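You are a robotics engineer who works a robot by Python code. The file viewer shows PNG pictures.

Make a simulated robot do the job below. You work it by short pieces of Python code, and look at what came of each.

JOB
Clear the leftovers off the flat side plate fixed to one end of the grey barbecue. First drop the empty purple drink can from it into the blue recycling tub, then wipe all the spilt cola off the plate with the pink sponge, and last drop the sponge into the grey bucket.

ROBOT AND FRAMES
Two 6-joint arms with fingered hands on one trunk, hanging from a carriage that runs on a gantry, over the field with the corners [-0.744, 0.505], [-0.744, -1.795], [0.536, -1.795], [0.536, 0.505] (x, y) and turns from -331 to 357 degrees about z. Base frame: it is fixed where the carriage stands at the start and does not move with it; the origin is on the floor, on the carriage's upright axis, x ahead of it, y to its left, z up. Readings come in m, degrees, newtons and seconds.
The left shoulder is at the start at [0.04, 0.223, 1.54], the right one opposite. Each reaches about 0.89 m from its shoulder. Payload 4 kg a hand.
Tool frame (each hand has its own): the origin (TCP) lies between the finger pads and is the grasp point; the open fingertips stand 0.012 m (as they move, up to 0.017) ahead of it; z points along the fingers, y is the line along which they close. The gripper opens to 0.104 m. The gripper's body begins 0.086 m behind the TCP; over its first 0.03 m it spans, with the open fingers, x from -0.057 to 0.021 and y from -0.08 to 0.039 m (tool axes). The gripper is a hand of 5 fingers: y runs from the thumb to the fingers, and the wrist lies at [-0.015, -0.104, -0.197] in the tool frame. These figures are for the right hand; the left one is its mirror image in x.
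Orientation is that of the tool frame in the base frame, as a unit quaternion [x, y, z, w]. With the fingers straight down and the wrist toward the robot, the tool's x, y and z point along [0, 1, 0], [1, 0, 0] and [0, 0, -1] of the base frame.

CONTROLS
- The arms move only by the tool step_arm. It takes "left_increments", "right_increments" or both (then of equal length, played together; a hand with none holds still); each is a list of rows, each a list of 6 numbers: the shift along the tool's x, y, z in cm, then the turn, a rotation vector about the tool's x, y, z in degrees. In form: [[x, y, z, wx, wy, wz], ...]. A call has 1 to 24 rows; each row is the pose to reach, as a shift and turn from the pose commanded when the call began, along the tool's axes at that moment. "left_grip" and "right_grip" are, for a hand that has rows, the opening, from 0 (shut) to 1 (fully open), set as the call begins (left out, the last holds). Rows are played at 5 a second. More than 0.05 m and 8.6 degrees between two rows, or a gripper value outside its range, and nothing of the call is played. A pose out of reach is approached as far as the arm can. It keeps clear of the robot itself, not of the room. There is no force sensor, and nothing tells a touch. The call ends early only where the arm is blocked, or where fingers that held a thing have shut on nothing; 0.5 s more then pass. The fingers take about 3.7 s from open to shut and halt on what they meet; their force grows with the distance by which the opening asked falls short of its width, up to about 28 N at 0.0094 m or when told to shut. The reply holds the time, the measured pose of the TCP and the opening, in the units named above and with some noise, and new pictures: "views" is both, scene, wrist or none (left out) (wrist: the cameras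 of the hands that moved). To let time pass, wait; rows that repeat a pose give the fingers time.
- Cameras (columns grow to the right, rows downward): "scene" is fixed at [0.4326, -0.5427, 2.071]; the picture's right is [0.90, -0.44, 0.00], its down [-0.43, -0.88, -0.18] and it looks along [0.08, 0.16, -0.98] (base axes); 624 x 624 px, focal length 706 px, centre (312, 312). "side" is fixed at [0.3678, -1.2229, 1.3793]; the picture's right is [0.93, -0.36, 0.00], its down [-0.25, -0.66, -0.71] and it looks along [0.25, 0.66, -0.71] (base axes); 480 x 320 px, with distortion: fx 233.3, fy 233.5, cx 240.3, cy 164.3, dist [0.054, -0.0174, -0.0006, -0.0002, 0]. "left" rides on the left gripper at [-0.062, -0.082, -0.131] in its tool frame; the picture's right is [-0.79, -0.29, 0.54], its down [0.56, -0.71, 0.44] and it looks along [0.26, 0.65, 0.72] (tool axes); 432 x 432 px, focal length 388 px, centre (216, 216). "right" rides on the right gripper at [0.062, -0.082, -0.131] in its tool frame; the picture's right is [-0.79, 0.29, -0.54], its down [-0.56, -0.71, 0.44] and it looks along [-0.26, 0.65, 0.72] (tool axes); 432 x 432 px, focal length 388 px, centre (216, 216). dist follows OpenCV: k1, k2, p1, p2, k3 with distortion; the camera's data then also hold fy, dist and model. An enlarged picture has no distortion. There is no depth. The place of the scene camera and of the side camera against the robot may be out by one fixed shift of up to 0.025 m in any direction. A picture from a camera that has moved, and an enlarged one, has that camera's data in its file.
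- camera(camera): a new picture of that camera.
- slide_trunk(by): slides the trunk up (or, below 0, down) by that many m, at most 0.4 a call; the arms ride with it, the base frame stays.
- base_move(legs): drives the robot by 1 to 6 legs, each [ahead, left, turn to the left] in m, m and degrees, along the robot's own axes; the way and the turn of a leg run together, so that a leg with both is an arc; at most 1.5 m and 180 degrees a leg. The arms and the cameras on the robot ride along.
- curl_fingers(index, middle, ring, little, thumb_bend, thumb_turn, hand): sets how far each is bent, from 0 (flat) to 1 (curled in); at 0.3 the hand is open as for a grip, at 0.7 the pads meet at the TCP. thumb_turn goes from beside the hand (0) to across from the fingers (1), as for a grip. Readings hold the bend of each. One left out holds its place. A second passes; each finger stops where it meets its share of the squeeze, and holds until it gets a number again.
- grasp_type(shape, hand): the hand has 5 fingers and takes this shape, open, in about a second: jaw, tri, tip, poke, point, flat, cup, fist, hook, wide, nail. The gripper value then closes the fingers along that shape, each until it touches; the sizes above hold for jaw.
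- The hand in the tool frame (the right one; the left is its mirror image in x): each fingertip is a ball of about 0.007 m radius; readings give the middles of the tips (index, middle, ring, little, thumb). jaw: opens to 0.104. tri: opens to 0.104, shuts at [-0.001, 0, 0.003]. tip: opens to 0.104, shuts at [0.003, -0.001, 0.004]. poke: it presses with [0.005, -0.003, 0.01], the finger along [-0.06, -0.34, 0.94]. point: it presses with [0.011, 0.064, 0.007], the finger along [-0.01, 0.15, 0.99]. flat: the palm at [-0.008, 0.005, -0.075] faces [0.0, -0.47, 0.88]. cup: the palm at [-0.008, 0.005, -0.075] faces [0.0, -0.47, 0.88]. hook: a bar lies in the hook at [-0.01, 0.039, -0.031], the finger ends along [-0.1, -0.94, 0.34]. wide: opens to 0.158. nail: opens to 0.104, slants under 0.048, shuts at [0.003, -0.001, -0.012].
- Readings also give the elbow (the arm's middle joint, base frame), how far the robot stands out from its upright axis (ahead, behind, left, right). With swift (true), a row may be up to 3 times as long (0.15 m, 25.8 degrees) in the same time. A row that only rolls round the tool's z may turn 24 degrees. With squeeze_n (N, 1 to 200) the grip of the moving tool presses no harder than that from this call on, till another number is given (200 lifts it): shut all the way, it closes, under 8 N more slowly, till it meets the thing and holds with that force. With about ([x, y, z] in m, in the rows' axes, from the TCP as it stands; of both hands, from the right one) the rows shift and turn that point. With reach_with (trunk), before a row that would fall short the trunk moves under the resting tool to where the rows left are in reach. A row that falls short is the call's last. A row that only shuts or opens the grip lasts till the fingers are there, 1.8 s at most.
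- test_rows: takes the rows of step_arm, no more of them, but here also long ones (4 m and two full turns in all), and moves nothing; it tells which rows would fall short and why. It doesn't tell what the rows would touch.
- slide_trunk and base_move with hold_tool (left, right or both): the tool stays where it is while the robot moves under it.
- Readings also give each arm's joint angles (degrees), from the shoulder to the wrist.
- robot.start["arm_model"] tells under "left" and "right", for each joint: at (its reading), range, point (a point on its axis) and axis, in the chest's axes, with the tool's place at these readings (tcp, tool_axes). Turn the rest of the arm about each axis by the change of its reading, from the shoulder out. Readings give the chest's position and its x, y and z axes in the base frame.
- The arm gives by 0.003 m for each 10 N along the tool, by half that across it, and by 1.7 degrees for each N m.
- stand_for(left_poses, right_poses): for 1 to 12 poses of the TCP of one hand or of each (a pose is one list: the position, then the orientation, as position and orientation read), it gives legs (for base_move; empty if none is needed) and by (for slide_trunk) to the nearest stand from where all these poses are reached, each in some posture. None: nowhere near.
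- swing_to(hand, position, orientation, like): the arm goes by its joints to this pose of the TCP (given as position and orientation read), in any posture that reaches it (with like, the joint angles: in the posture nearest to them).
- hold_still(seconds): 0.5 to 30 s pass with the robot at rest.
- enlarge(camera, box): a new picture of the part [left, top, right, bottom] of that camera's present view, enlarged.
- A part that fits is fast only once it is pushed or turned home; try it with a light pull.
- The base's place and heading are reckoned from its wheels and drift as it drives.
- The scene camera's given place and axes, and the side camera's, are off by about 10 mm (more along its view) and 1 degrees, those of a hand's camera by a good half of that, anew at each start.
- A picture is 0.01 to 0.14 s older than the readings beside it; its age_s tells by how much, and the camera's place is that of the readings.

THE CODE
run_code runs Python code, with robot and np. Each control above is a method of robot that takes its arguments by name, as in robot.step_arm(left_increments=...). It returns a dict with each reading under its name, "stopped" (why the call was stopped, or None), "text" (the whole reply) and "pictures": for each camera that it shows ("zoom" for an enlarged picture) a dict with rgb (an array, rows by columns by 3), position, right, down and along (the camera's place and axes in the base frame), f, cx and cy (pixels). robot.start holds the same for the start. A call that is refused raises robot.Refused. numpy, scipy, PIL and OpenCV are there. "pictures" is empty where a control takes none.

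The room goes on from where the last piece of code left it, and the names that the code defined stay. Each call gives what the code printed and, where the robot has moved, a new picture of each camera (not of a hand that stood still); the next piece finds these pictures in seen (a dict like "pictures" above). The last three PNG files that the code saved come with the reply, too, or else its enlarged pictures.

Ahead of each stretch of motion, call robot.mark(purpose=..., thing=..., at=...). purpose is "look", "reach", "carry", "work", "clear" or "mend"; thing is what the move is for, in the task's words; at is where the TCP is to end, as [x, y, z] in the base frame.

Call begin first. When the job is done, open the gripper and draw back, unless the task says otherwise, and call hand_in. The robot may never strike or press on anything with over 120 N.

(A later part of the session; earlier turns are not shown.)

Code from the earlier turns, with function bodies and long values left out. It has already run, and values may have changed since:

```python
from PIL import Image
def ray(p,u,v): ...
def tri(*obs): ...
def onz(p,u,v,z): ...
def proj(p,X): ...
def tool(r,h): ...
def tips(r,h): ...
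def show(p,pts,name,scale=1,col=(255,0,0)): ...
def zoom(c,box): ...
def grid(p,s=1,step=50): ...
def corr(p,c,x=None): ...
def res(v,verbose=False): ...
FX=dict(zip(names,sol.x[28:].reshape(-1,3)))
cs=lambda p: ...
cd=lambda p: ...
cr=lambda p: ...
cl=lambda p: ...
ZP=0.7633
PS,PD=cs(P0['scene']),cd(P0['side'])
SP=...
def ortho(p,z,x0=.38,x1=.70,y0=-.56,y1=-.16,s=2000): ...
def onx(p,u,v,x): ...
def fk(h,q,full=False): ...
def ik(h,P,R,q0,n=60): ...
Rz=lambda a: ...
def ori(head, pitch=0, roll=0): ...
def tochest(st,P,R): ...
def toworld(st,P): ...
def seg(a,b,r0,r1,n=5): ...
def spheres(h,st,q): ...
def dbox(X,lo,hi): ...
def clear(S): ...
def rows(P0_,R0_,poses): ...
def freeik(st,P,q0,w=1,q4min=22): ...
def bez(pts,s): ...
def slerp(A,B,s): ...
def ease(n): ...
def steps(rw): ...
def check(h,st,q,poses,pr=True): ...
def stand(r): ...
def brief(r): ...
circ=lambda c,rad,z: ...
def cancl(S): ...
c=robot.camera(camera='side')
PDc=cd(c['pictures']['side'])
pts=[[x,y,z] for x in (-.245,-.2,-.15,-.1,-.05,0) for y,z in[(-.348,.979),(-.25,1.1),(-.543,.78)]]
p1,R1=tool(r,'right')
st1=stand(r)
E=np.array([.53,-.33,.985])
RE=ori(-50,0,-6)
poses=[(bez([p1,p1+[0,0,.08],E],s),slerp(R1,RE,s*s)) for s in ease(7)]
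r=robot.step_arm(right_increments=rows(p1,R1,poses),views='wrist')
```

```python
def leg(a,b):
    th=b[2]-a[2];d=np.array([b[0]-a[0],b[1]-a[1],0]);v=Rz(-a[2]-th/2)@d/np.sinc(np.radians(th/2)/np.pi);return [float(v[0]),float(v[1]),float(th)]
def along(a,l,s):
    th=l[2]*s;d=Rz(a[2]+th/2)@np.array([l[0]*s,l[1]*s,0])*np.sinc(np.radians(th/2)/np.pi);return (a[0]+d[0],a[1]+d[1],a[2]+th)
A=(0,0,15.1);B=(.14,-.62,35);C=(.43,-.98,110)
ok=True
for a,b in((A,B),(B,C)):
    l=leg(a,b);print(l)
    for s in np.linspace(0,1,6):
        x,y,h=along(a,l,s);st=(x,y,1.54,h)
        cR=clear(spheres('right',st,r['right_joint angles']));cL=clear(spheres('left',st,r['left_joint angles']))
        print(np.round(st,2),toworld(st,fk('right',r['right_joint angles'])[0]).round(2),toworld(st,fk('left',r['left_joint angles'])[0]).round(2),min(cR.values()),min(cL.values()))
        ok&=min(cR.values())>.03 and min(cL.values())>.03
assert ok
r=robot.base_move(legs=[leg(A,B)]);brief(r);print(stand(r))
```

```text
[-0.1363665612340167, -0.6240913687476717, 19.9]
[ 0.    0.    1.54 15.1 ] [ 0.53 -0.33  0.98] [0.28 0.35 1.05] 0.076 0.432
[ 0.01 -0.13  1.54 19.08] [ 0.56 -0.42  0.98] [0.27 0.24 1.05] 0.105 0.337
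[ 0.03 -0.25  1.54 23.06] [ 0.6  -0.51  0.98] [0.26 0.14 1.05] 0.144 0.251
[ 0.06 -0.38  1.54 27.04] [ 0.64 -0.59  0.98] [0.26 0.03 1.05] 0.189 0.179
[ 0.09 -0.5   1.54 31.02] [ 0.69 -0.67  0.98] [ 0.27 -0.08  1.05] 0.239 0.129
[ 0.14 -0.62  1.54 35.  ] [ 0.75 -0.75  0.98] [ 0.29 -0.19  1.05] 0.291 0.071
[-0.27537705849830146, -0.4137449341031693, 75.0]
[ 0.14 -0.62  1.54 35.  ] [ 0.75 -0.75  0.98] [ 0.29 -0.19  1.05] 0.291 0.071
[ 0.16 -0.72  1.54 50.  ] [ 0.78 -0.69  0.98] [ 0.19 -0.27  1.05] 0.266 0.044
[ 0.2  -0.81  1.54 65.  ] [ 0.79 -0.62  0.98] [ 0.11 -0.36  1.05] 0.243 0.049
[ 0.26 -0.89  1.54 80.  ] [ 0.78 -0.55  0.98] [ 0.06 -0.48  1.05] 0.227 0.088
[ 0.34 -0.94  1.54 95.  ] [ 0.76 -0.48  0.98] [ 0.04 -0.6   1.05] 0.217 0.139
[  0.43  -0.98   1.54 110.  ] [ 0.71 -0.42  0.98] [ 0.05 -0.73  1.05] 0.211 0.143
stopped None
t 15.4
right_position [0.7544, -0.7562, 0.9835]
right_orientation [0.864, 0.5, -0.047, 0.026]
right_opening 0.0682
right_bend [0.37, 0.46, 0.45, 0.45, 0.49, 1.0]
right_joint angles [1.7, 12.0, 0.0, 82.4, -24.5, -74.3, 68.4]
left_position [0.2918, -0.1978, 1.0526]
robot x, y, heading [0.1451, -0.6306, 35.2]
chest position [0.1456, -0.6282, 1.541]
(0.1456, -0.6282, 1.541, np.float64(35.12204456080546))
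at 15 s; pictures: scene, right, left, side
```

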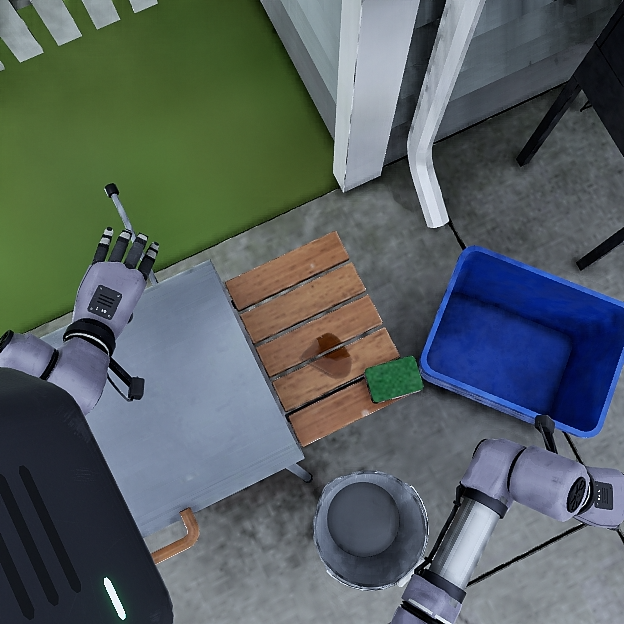

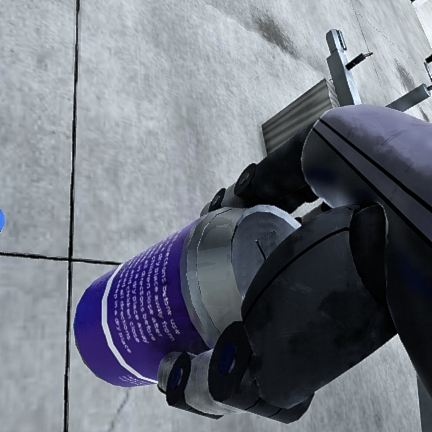

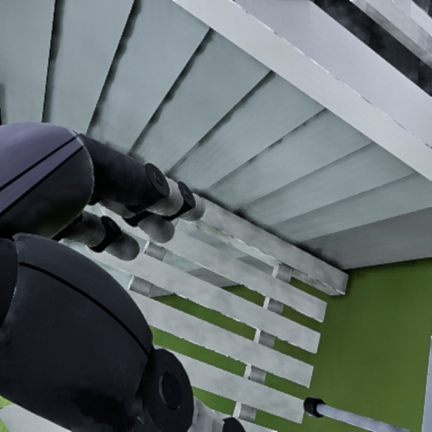

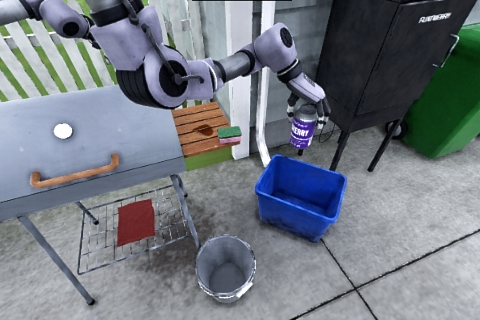

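```python
s=stand(r)
r=robot.base_move(legs=[leg((s[0],s[1],s[3]),(.425,-.98,110))]);brief(r);print(stand(r))
st=stand(r);q0=np.array(r['right_joint angles'])
for P in [(1.0,-.55,.44),(1.01,-.54,.45),(.99,-.54,.43)]:
    q,e,t=freeik((st[0],st[1],st[2]-.4,st[3]),P,q0);print(P,q.round(),e,t,(Rz(st[3])@fk('right',q)[1]).T.round(2).tolist())
print(clear(spheres('left',(st[0],st[1],st[2]-.4,st[3]),r['left_joint angles'])),[min(clear(spheres('left',(st[0],st[1],st[2]-d,st[3]),r['left_joint angles'])).values()) for d in (0,.1,.2,.25,.3,.35)])
```

```text
stopped None
t 18.9
right_position [0.7141, -0.4281, 0.9837]
right_orientation [0.385, 0.921, -0.022, 0.05]
right_opening 0.0685
right_bend [0.37, 0.46, 0.45, 0.45, 0.47, 1.0]
right_joint angles [1.7, 12.0, 0.0, 82.4, -24.6, -74.3, 68.4]
left_position [0.0535, -0.7266, 1.0528]
robot x, y, heading [0.4263, -0.9813, 109.8]
chest position [0.427, -0.9815, 1.5397]
(0.427, -0.9815, 1.5397, np.float64(109.66345923610248))
(1.0, -0.55, 0.44) [ -3.  31.   0.  36.  -9. -35.  87.] 6.986500668678683e-12 8.012279064089915 [[-0.48, 0.87, -0.13], [0.88, 0.48, -0.04], [0.03, -0.14, -0.99]]
(1.01, -0.54, 0.45) [ -2.  32.   0.  35.  -8. -35.  86.] 3.813394513763852e-12 7.517777903535512 [[-0.47, 0.87, -0.13], [0.88, 0.47, -0.02], [0.04, -0.12, -0.99]]
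(0.99, -0.54, 0.43) [  1.  30.   0.  30.  -9. -29.  86.] 1.0273720387335013e-11 6.313015433834581 [[-0.51, 0.86, -0.1], [0.86, 0.51, -0.05], [0.01, -0.11, -0.99]]
{'lid': 0.132, 'handle': 0.099, 'body': 0.111, 'plate': 0.324, 'cam': 0.29} [0.146, 0.09, 0.041, 0.041, 0.047, 0.065]
at 19 s; pictures: scene, right, left, side
```

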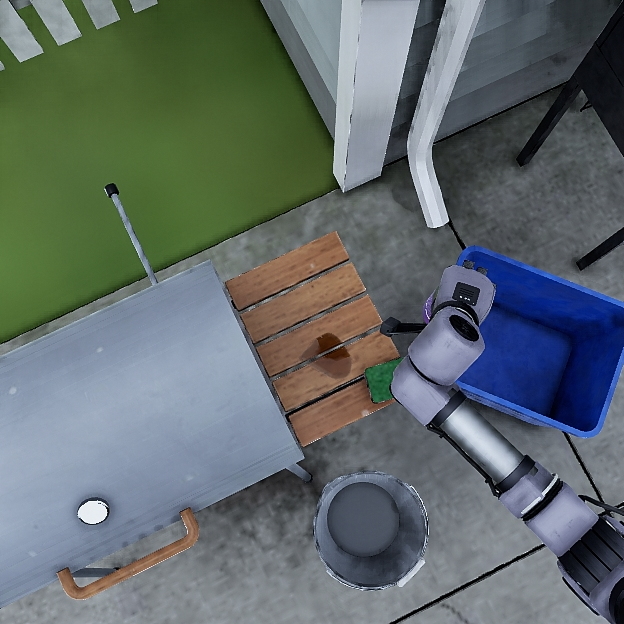

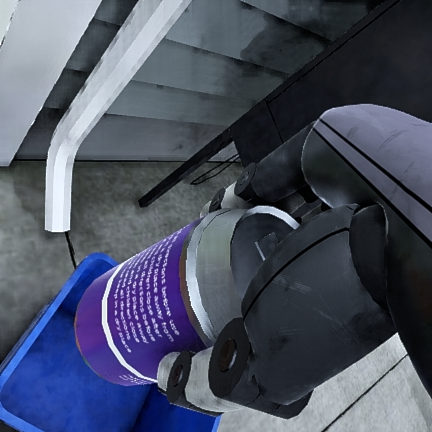

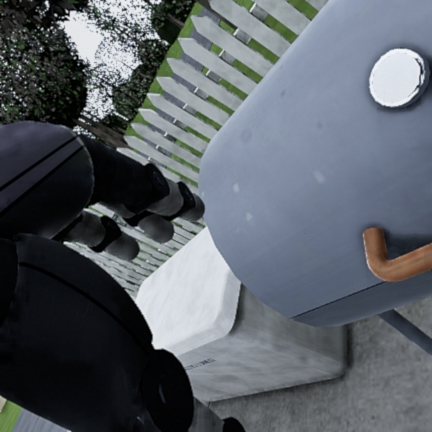

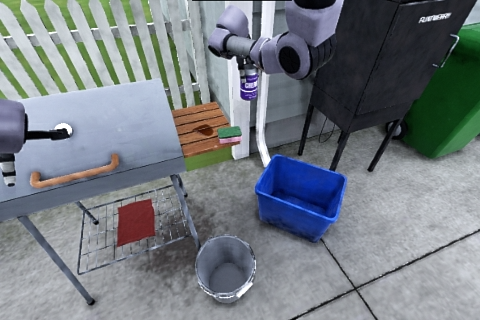

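```python
Lc=cl(seen['left']);Rc=cr(seen['right'])
print('thermo',proj(Lc,[.0796,-.4738,.9384]),'seen 398,77')
print('leg',proj(Rc,FX['f_leg']),'seen 142,208')
print('handle corner',tri((PS,76,595),(PD,35,184),(Lc,382,270)))
print(tips(r,'left'),r['right_fingertips'])
Za=zoom('scene',[390,230,540,380]);Zb=zoom('side',[195,35,300,105]);Zc=zoom('side',[0,110,135,200])
T=np.vstack([tips(r,'right'),tips(r,'left')])
Image.fromarray(show(cs(Za),T,None)).save('a.png');Image.fromarray(show(cd(Zb),T,None,2)).save('b.png');Image.fromarray(show(cd(Zc),T,None,2)).save('c.png')
```

```text
thermo [385.1724  80.696 ] seen 398,77
leg [142.0919 207.5264] seen 142,208
handle corner (array([-0.0243, -0.5787,  0.8418]), [0.0017, 0.0009, 0.0024])
[[ 0.0437 -0.6699  1.0661]
 [ 0.0243 -0.6778  1.0732]
 [ 0.0093 -0.6875  1.0841]
 [-0.0015 -0.7049  1.1063]
 [ 0.0711 -0.7783  1.0304]] [[0.0101, 0.0455, 0.0067], [-0.0102, 0.0388, 0.004], [-0.0292, 0.0394, 0.0001], [-0.0515, 0.0397, -0.0125], [-0.0012, -0.0346, 0.0025]]
at 19 s; pictures: a.png, b.png, c.png
```

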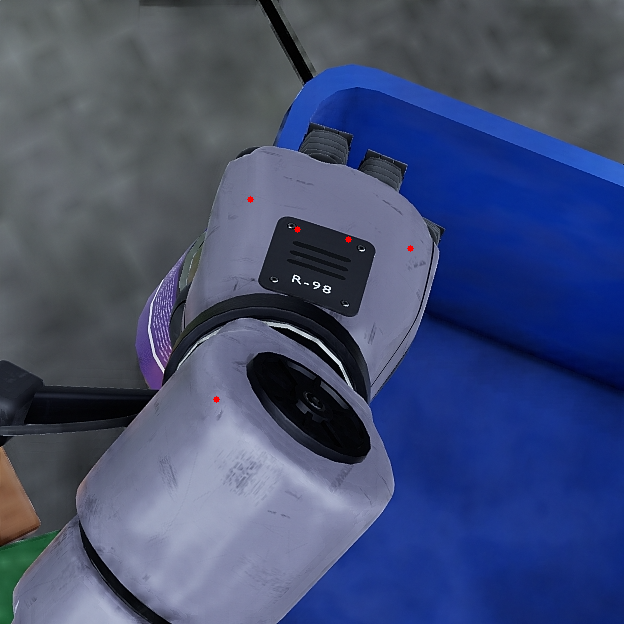

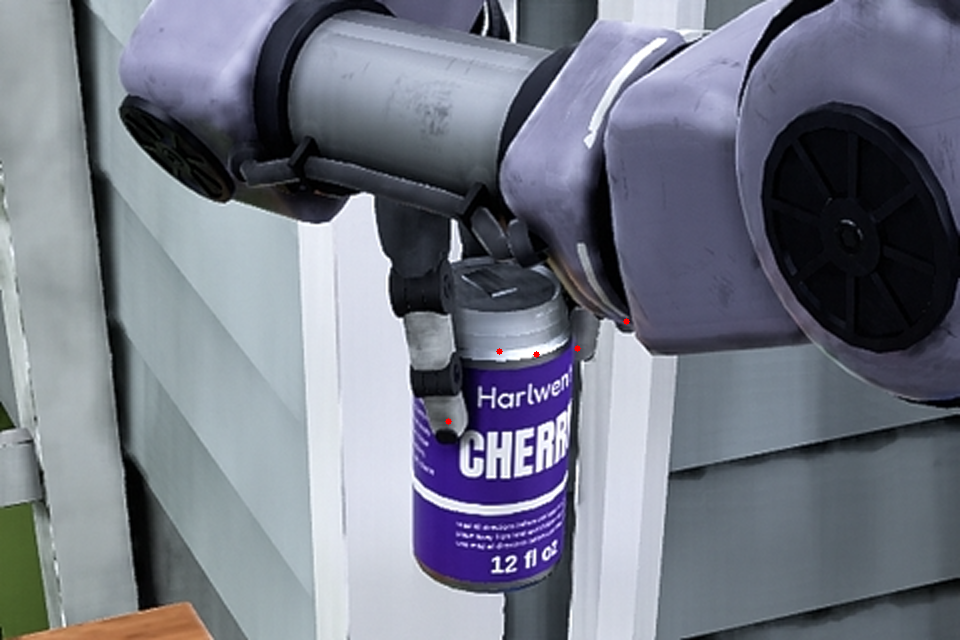

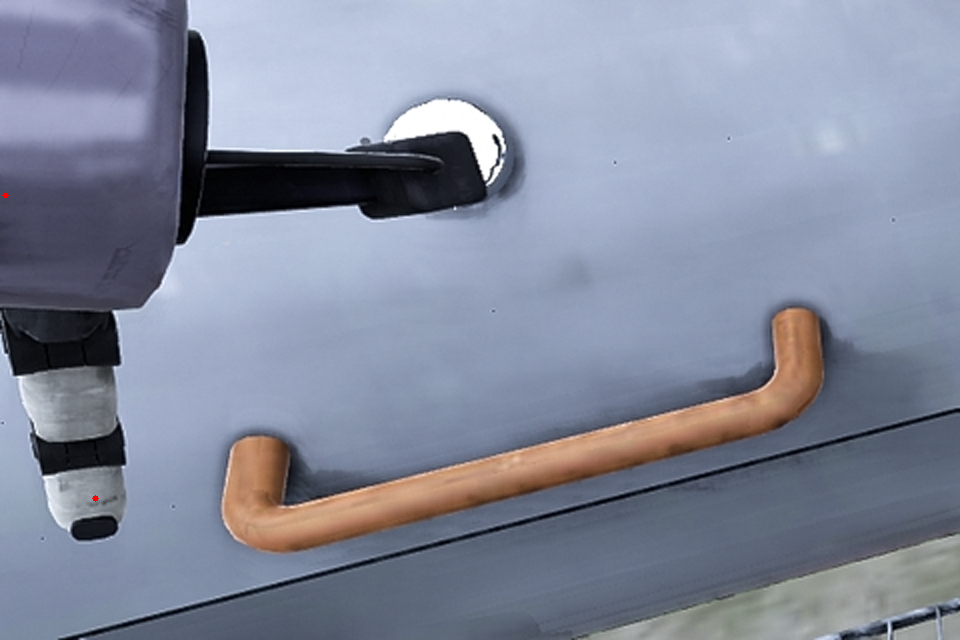

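```python
st=stand(r);q0=np.array(r['right_joint angles']);p1,R1=tool(r,'right')
E=np.array([1.01,-.535,.84])
q,e,t=freeik(st,E,q0,q4min=26);RE=Rz(st[3])@fk('right',q)[1];print(q,e,t)
poses=[(bez([p1,p1+[.17,-.06,-.01],E],s),slerp(R1,RE,s)) for s in ease(11)]
Q=check('right',st,q0,poses);rr=rows(p1,R1,poses);print(steps(rr))
t=robot.test_rows(right_increments=rr)['text'];print(t);assert t.startswith('every')
robot.mark(purpose='carry',thing='empty purple drink can',at=[1.01,-.535,.44])
r=robot.step_arm(right_increments=rr);brief(r);assert r['stopped'] is None and r['right_opening']>.055
r=robot.slide_trunk(by=-.4);brief(r)
```

```text
[  1.4249  31.3916   0.      27.8938  -8.8091 -27.3406  85.6581] 2.0648630756770745e-11 5.246705322154716
[ 0.73  -0.434  0.982] [  0.  14.   0.  83. -23. -74.  69.] 0.0 {'lid': 0.224, 'handle': 0.432, 'body': 0.336, 'plate': 0.212, 'cam': 0.399}
[ 0.754 -0.442  0.98 ] [ -2.  17.   0.  84. -20. -74.  71.] 0.0 {'lid': 0.244, 'handle': 0.451, 'body': 0.354, 'plate': 0.215, 'cam': 0.4}
[ 0.785 -0.453  0.974] [ -5.  21.   0.  85. -16. -72.  74.] 0.0 {'lid': 0.269, 'handle': 0.475, 'body': 0.376, 'plate': 0.22, 'cam': 0.4}
[ 0.819 -0.465  0.964] [ -8.  25.   0.  84. -12. -70.  77.] 0.0 {'lid': 0.298, 'handle': 0.502, 'body': 0.401, 'plate': 0.228, 'cam': 0.4}
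[ 0.855 -0.478  0.951] [-11.  29.   0.  81.  -9. -66.  80.] 0.0 {'lid': 0.328, 'handle': 0.53, 'body': 0.422, 'plate': 0.238, 'cam': 0.4}
[ 0.891 -0.491  0.934] [-13.  31.   0.  77.  -7. -61.  83.] 0.0 {'lid': 0.359, 'handle': 0.558, 'body': 0.44, 'plate': 0.25, 'cam': 0.4}
[ 0.924 -0.503  0.913] [-13.  33.   0.  70.  -5. -55.  85.] 0.0 {'lid': 0.389, 'handle': 0.585, 'body': 0.456, 'plate': 0.265, 'cam': 0.4}
[ 0.954 -0.514  0.892] [-12.  33.   0.  61.  -5. -48.  85.] 0.0 {'lid': 0.415, 'handle': 0.61, 'body': 0.471, 'plate': 0.28, 'cam': 0.4}
[ 0.979 -0.524  0.87 ] [ -8.  33.   0.  51.  -5. -41.  86.] 0.0 {'lid': 0.439, 'handle': 0.631, 'body': 0.485, 'plate': 0.294, 'cam': 0.4}
[ 0.998 -0.531  0.852] [ -4.  32.   0.  39.  -7. -34.  85.] 0.0 {'lid': 0.457, 'handle': 0.628, 'body': 0.495, 'plate': 0.3, 'cam': 0.4}
[ 1.01  -0.535  0.84 ] [  1.  31.   0.  28.  -9. -27.  86.] 0.0 {'lid': 0.468, 'handle': 0.619, 'body': 0.502, 'plate': 0.302, 'cam': 0.4}
(np.float64(4.16), np.float64(1.79))
every row is in reach
right fingertips at the last pose, as now bent (base frame): [[1.043, -0.505, 0.83], [1.048, -0.525, 0.835], [1.058, -0.54, 0.841], [1.069, -0.558, 0.855], [0.98, -0.552, 0.838]]
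stopped None
t 21.6
right_position [1.0109, -0.5338, 0.8407]
right_orientation [0.501, 0.864, -0.036, 0.028]
right_opening 0.0684
right_bend [0.38, 0.46, 0.45, 0.45, 0.47, 1.0]
right_joint angles [1.8, 31.4, 0.0, 27.7, -8.2, -27.5, 85.0]
left_position [0.051, -0.7268, 1.0522]
robot x, y, heading [0.4258, -0.9813, 109.7]
chest position [0.4261, -0.9814, 1.5407]
stopped None
t 27.1
right_position [1.0111, -0.5348, 0.4415]
right_orientation [0.501, 0.864, -0.036, 0.028]
right_opening 0.0684
right_bend [0.38, 0.45, 0.45, 0.45, 0.47, 1.0]
right_joint angles [1.3, 31.5, 0.0, 28.6, -7.9, -28.0, 85.0]
left_position [0.0516, -0.7259, 0.6537]
robot x, y, heading [0.4258, -0.9813, 109.7]
chest position [0.4269, -0.982, 1.1402]
at 27 s; pictures: scene, right, left, side
```

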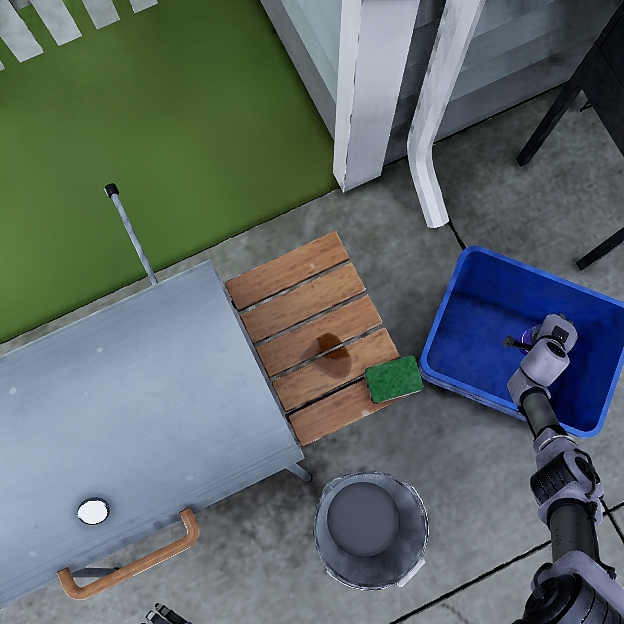

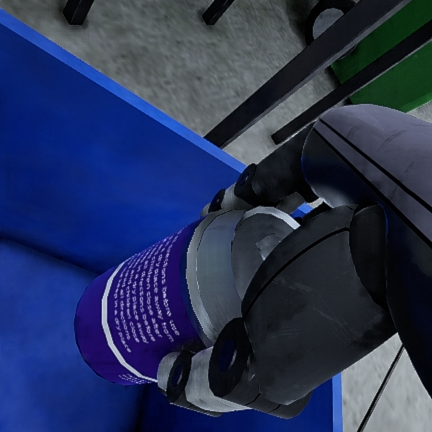

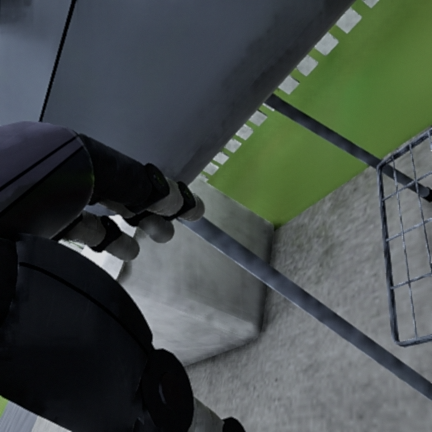

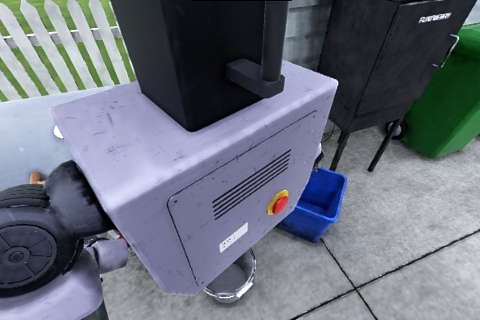

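```python
robot.mark(purpose='clear',thing='empty purple drink can',at=r['right_position'])
r=robot.step_arm(right_increments=[[0]*6],right_grip=1,views='wrist');brief(r)
Za=zoom('scene',[410,235,624,449]);S1c=zoom('scene',[200,210,450,460])
```

```text
stopped None
t 28.6
right_position [1.0109, -0.5344, 0.4414]
right_orientation [0.501, 0.864, -0.036, 0.028]
right_opening 0.1023
right_bend [0.31, 0.3, 0.3, 0.33, 0.3, 0.98]
right_joint angles [1.4, 31.5, 0.0, 28.5, -8.0, -28.0, 85.0]
left_position [0.0515, -0.7256, 0.6534]
robot x, y, heading [0.4258, -0.9813, 109.7]
chest position [0.4269, -0.9819, 1.1401]
at 29 s; pictures: scene, right, side, 060_zoom.png, 061_zoom.png
```

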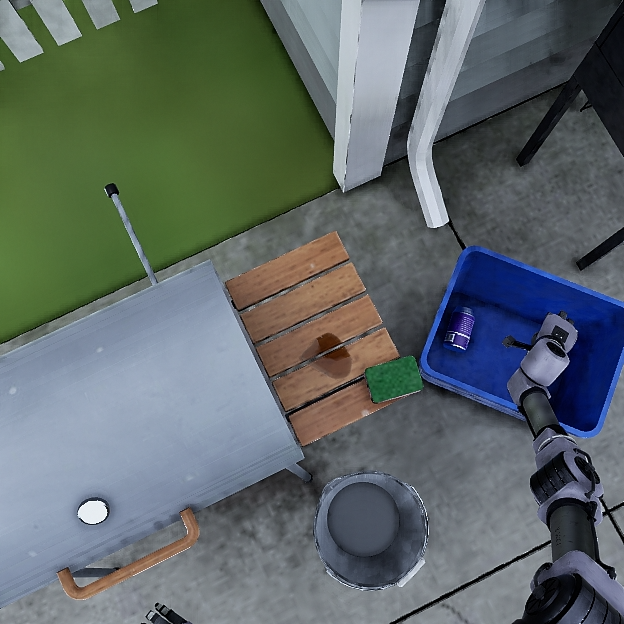

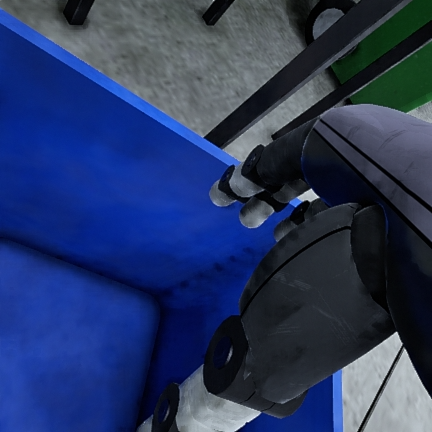

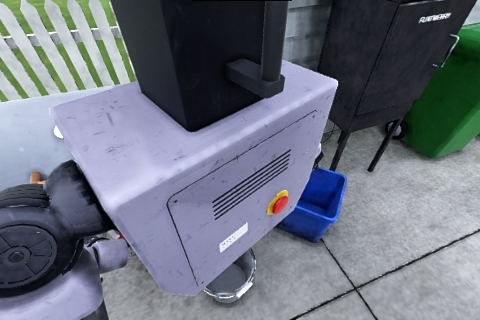

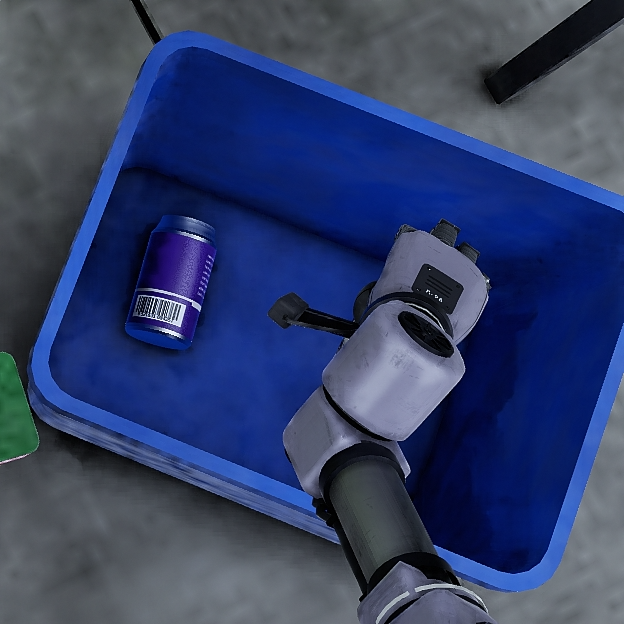

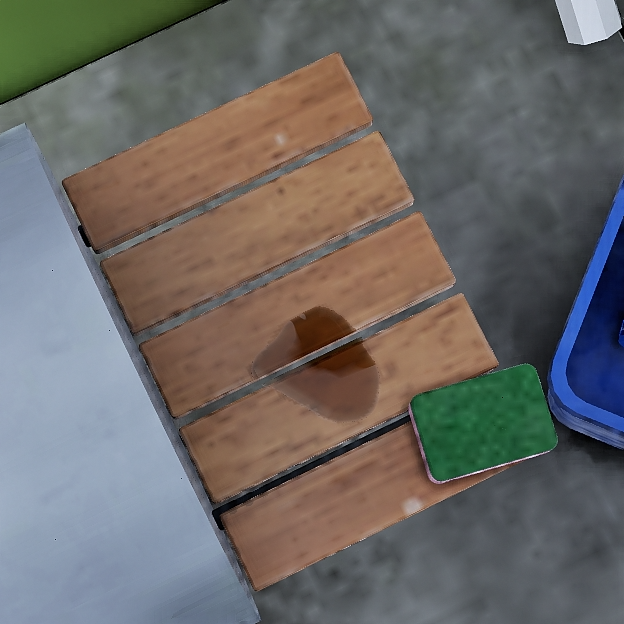

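```python
RS=ori(80);PSg=np.array([.6123,-.4866,.786])+RS[:,0]*.005
robot.mark(purpose='reach',thing='pink sponge',at=PSg.tolist())
r=robot.slide_trunk(by=.24);brief(r);assert r['stopped'] is None
st=stand(r);q0=np.array(r['right_joint angles']);p1,R1=tool(r,'right')
E=PSg+[0,0,.06]
poses=[(bez([p1,p1+[-.12,.01,.14],E+[.07,0,.07],E],s),slerp(R1,RS,s)) for s in ease(14)]
Q=check('right',st,q0,poses);rr=rows(p1,R1,poses);print(steps(rr))
t=robot.test_rows(right_increments=rr)['text'];print(t);assert t.startswith('every')
assert min(clear(spheres('right',st,q))['plate'] for q in Q)>.06
r=robot.step_arm(right_increments=rr,views='wrist');brief(r)
```

```text
stopped None
t 32.6
right_position [1.0081, -0.5354, 0.6799]
right_orientation [0.501, 0.864, -0.036, 0.028]
right_opening 0.1023
right_bend [0.31, 0.3, 0.3, 0.33, 0.3, 0.97]
right_joint angles [1.6, 31.4, 0.0, 27.9, -8.2, -27.6, 85.1]
left_position [0.0518, -0.725, 0.892]
robot x, y, heading [0.4258, -0.9813, 109.7]
chest position [0.4258, -0.9812, 1.3806]
[ 0.995 -0.534  0.694] [ -6.  32.   0.  42.  -6. -34.  85.] 0.0 {'lid': 0.44, 'handle': 0.574, 'body': 0.453, 'plate': 0.22, 'cam': 0.371}
[ 0.975 -0.532  0.715] [-12.  34.   0.  55.  -4. -41.  85.] 0.0 {'lid': 0.43, 'handle': 0.592, 'body': 0.435, 'plate': 0.207, 'cam': 0.371}
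[ 0.948 -0.529  0.74 ] [-18.  35.   0.  68.  -3. -46.  85.] 0.0 {'lid': 0.402, 'handle': 0.588, 'body': 0.413, 'plate': 0.193, 'cam': 0.371}
[ 0.914 -0.525  0.768] [-22.  36.   0.  79.  -3. -52.  84.] 0.0 {'lid': 0.369, 'handle': 0.555, 'body': 0.388, 'plate': 0.183, 'cam': 0.371}
[ 0.875 -0.519  0.795] [-24.  36.   0.  89.  -4. -57.  82.] 0.0 {'lid': 0.333, 'handle': 0.519, 'body': 0.362, 'plate': 0.178, 'cam': 0.371}
[ 0.833 -0.513  0.82 ] [-25.  34.   0.  97.  -5. -62.  78.] 0.0 {'lid': 0.295, 'handle': 0.482, 'body': 0.336, 'plate': 0.154, 'cam': 0.371}
[ 0.789 -0.507  0.842] [-23.  30.   0. 103.  -7. -66.  72.] 0.0 {'lid': 0.259, 'handle': 0.445, 'body': 0.313, 'plate': 0.129, 'cam': 0.371}
[ 0.747 -0.501  0.857] [-20.  25.   0. 107. -10. -69.  64.] 0.0 {'lid': 0.226, 'handle': 0.411, 'body': 0.293, 'plate': 0.112, 'cam': 0.371}
[ 0.708 -0.495  0.867] [-17.  19.   0. 109. -12. -70.  56.] 0.0 {'lid': 0.198, 'handle': 0.381, 'body': 0.275, 'plate': 0.103, 'cam': 0.371}
[ 0.675 -0.491  0.869] [-15.  13.   0. 109. -14. -69.  49.] 0.0 {'lid': 0.175, 'handle': 0.355, 'body': 0.253, 'plate': 0.099, 'cam': 0.371}
[ 0.648 -0.488  0.867] [-14.   9.   0. 109. -16. -68.  44.] 0.0 {'lid': 0.156, 'handle': 0.333, 'body': 0.231, 'plate': 0.092, 'cam': 0.371}
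[ 0.628 -0.487  0.86 ] [-13.   6.   0. 107. -17. -65.  40.] 0.0 {'lid': 0.143, 'handle': 0.316, 'body': 0.213, 'plate': 0.085, 'cam': 0.371}
[ 0.615 -0.486  0.853] [-12.   4.   0. 106. -17. -63.  37.] 0.0 {'lid': 0.133, 'handle': 0.304, 'body': 0.2, 'plate': 0.077, 'cam': 0.371}
[ 0.607 -0.486  0.846] [-12.   3.   0. 105. -17. -61.  35.] 0.0 {'lid': 0.127, 'handle': 0.297, 'body': 0.192, 'plate': 0.071, 'cam': 0.371}
(np.float64(4.99), np.float64(4.75))
every row is in reach
right fingertips at the last pose, as now bent (base frame): [[0.607, -0.427, 0.844], [0.628, -0.43, 0.843], [0.648, -0.433, 0.846], [0.67, -0.444, 0.864], [0.598, -0.544, 0.845]]
stopped None
t 35.7
right_position [0.6068, -0.4852, 0.845]
right_orientation [0.088, 0.996, 0.0, 0.001]
right_opening 0.1023
right_bend [0.31, 0.3, 0.3, 0.33, 0.3, 0.97]
right_joint angles [-11.9, 3.2, 0.0, 104.3, -17.3, -61.1, 35.3]
left_position [0.0517, -0.7251, 0.8924]
robot x, y, heading [0.4258, -0.9813, 109.7]
chest position [0.4257, -0.9812, 1.3807]
at 36 s; pictures: scene, right, left, side
```

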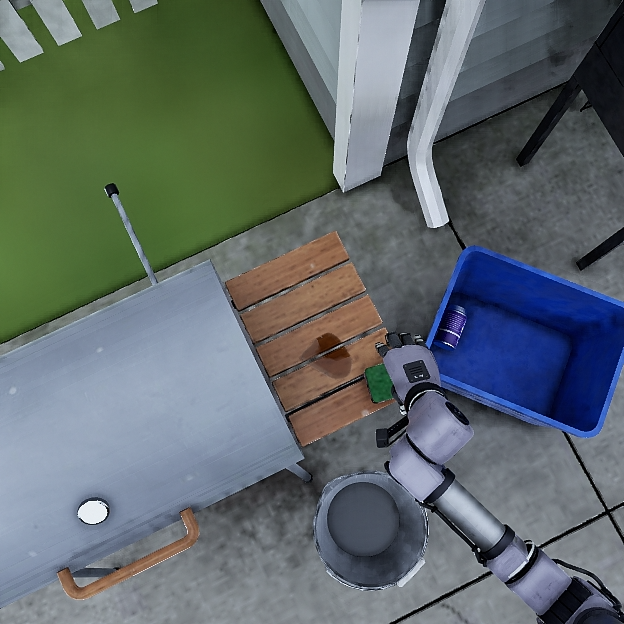

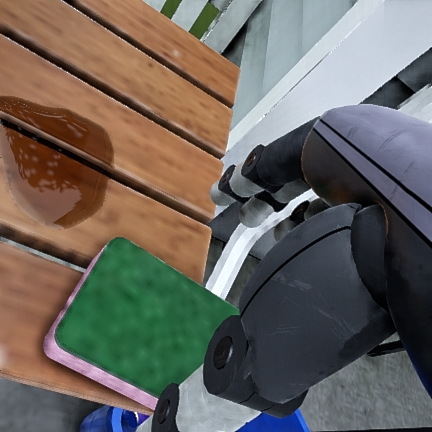

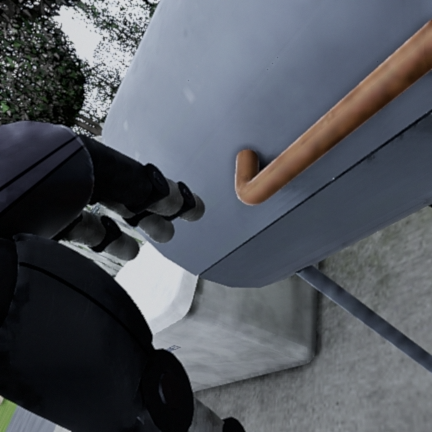

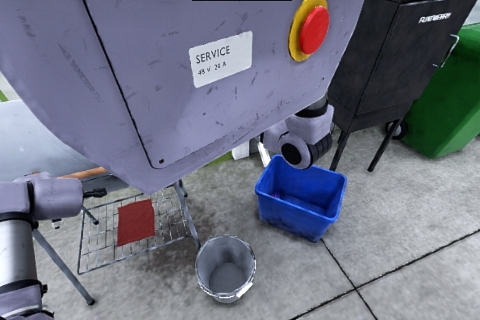

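```python
Rb=cr(robot.camera(camera='right')['pictures']['right'])
pts=[FX[k] for k in FX if k[:2] in('p_','sp')]+SP+[np.array([.6457,-.452,ZP])]
Image.fromarray(show(Rb,pts,None,2.5)).save('a.png')
OS=ortho(cs(S1c),ZP)
Image.fromarray(np.hstack([OS,ortho(Rb,ZP)])).save('b.png')
Image.fromarray(np.hstack([ortho(cs(S1c),.795),ortho(Rb,.795)])).save('c.png')
```

```text
at 36 s; pictures: a.png, b.png, c.png
```

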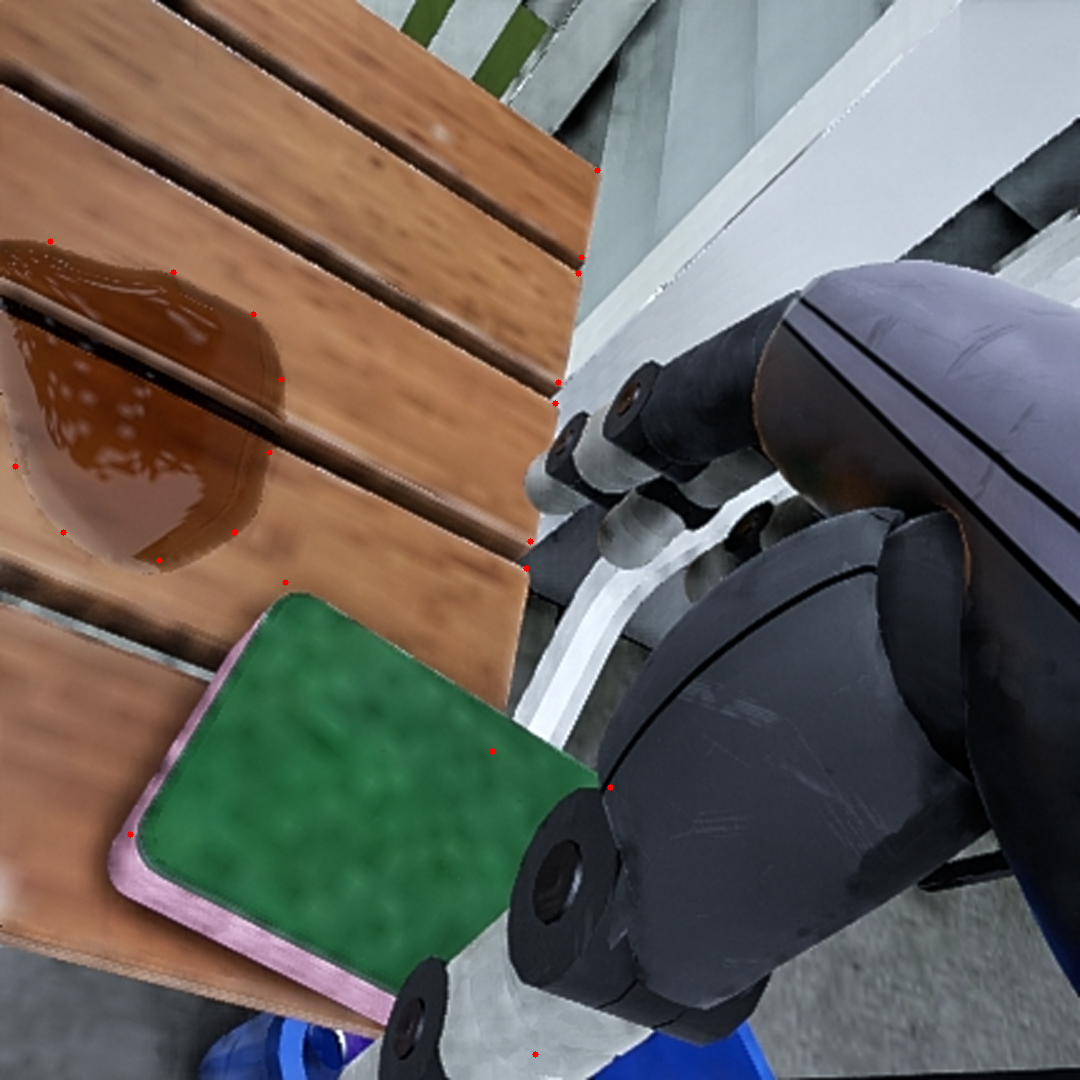

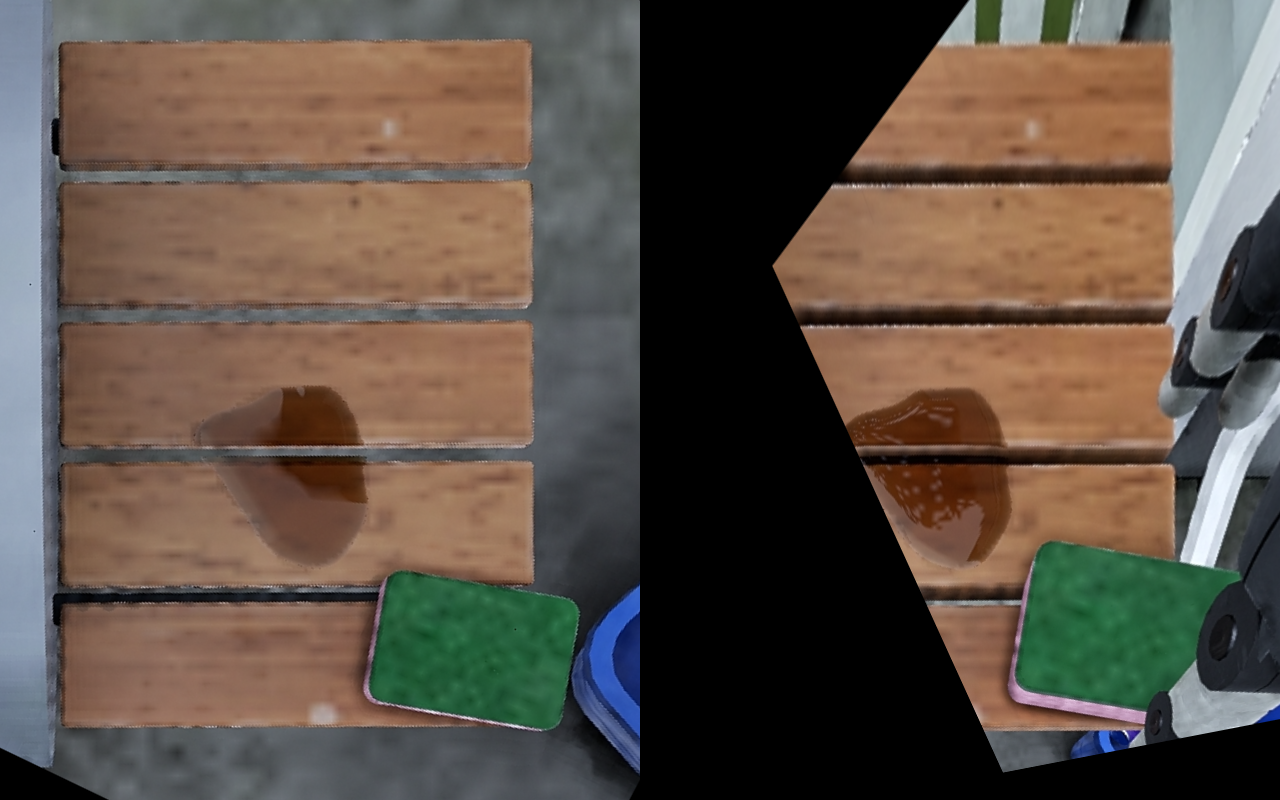

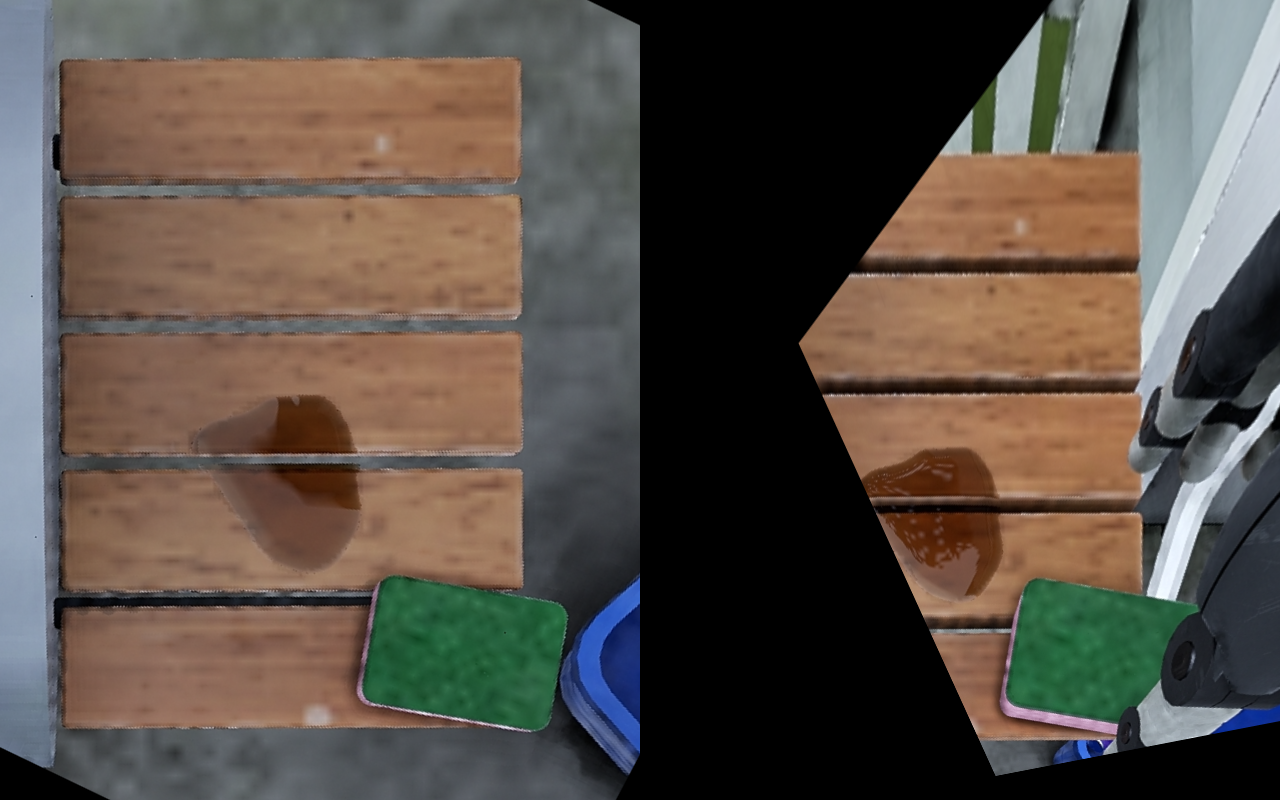

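```python
PSg=np.array([.6133,-.4878,.785])+RS[:,0]*.005
p1,R1=tool(r,'right')
poses=[(p1+(PSg-p1)*s,slerp(R1,RS,s)) for s in ease(4)]
r=robot.step_arm(right_increments=rows(p1,R1,poses),views='wrist');brief(r)
Rb=cr(r['pictures']['right'])
Image.fromarray(show(Rb,pts,None,2)).save('a.png')
```

```text
stopped None
t 36.9
right_position [0.6091, -0.4883, 0.7853]
right_orientation [0.084, 0.996, 0.0, 0.001]
right_opening 0.1023
right_bend [0.31, 0.3, 0.3, 0.33, 0.3, 0.97]
right_joint angles [-11.4, 3.0, 0.0, 92.5, -19.7, -50.2, 39.1]
left_position [0.0518, -0.7249, 0.8924]
robot x, y, heading [0.4258, -0.9813, 109.7]
chest position [0.4258, -0.9811, 1.3807]
at 37 s; pictures: scene, right, side, a.png
```

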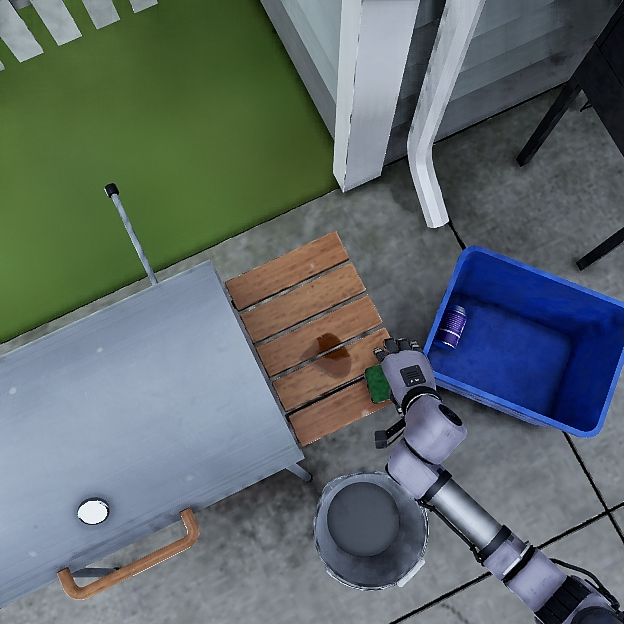

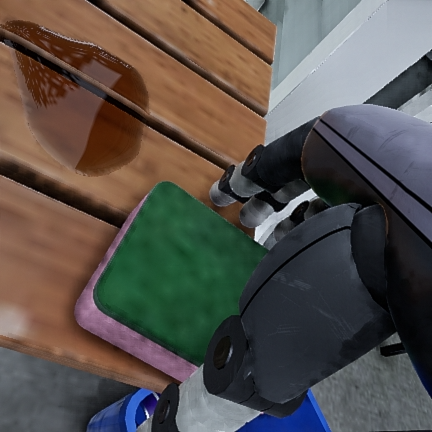

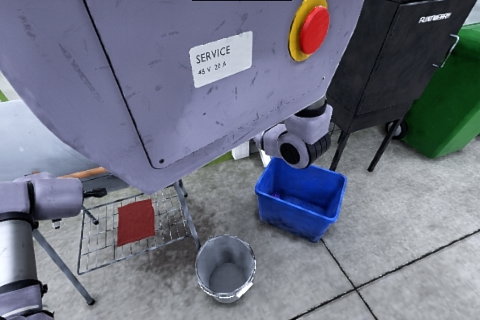

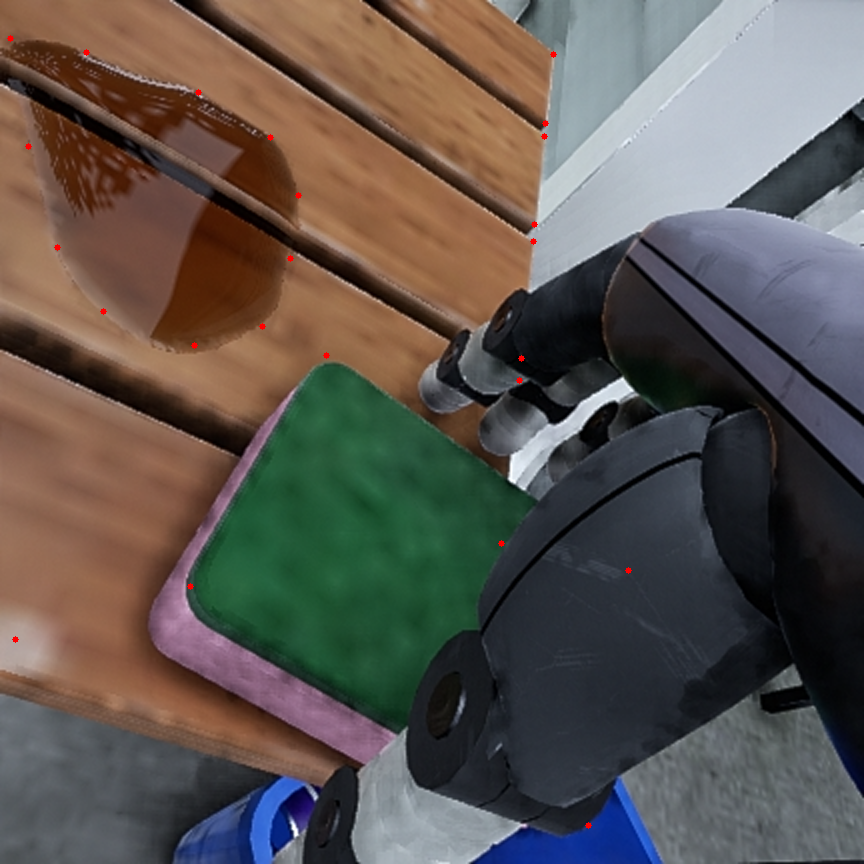

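```python
Rpre=Rb
r=robot.step_arm(right_increments=[[0]*6],right_grip=0,squeeze_n=18,views='wrist');brief(r);print(r['right_fingertips'])
Rb=cr(r['pictures']['right'])
Image.fromarray(show(Rb,pts,None,2)).save('a.png')
Image.fromarray(np.hstack([ortho(Rpre,.795),ortho(Rb,.795)])).save('b.png')
```

```text
stopped None
t 42.0
right_position [0.609, -0.4869, 0.7869]
right_orientation [0.084, 0.996, -0.001, 0.001]
right_opening 0.0097
right_bend [0.71, 0.71, 0.71, 0.72, 0.57, 0.99]
right_joint angles [-11.4, 3.0, 0.0, 92.8, -19.5, -50.4, 39.0]
left_position [0.0518, -0.7249, 0.8924]
robot x, y, heading [0.4258, -0.9813, 109.7]
chest position [0.4258, -0.9811, 1.3807]
[[0.0061, 0.0029, 0.0033], [-0.0109, 0.0017, 0.0037], [-0.0263, 0.0022, 0.0009], [-0.0439, 0.0018, -0.0116], [0.0018, -0.0308, 0.0034]]
at 42 s; pictures: scene, right, side, a.png, b.png
```

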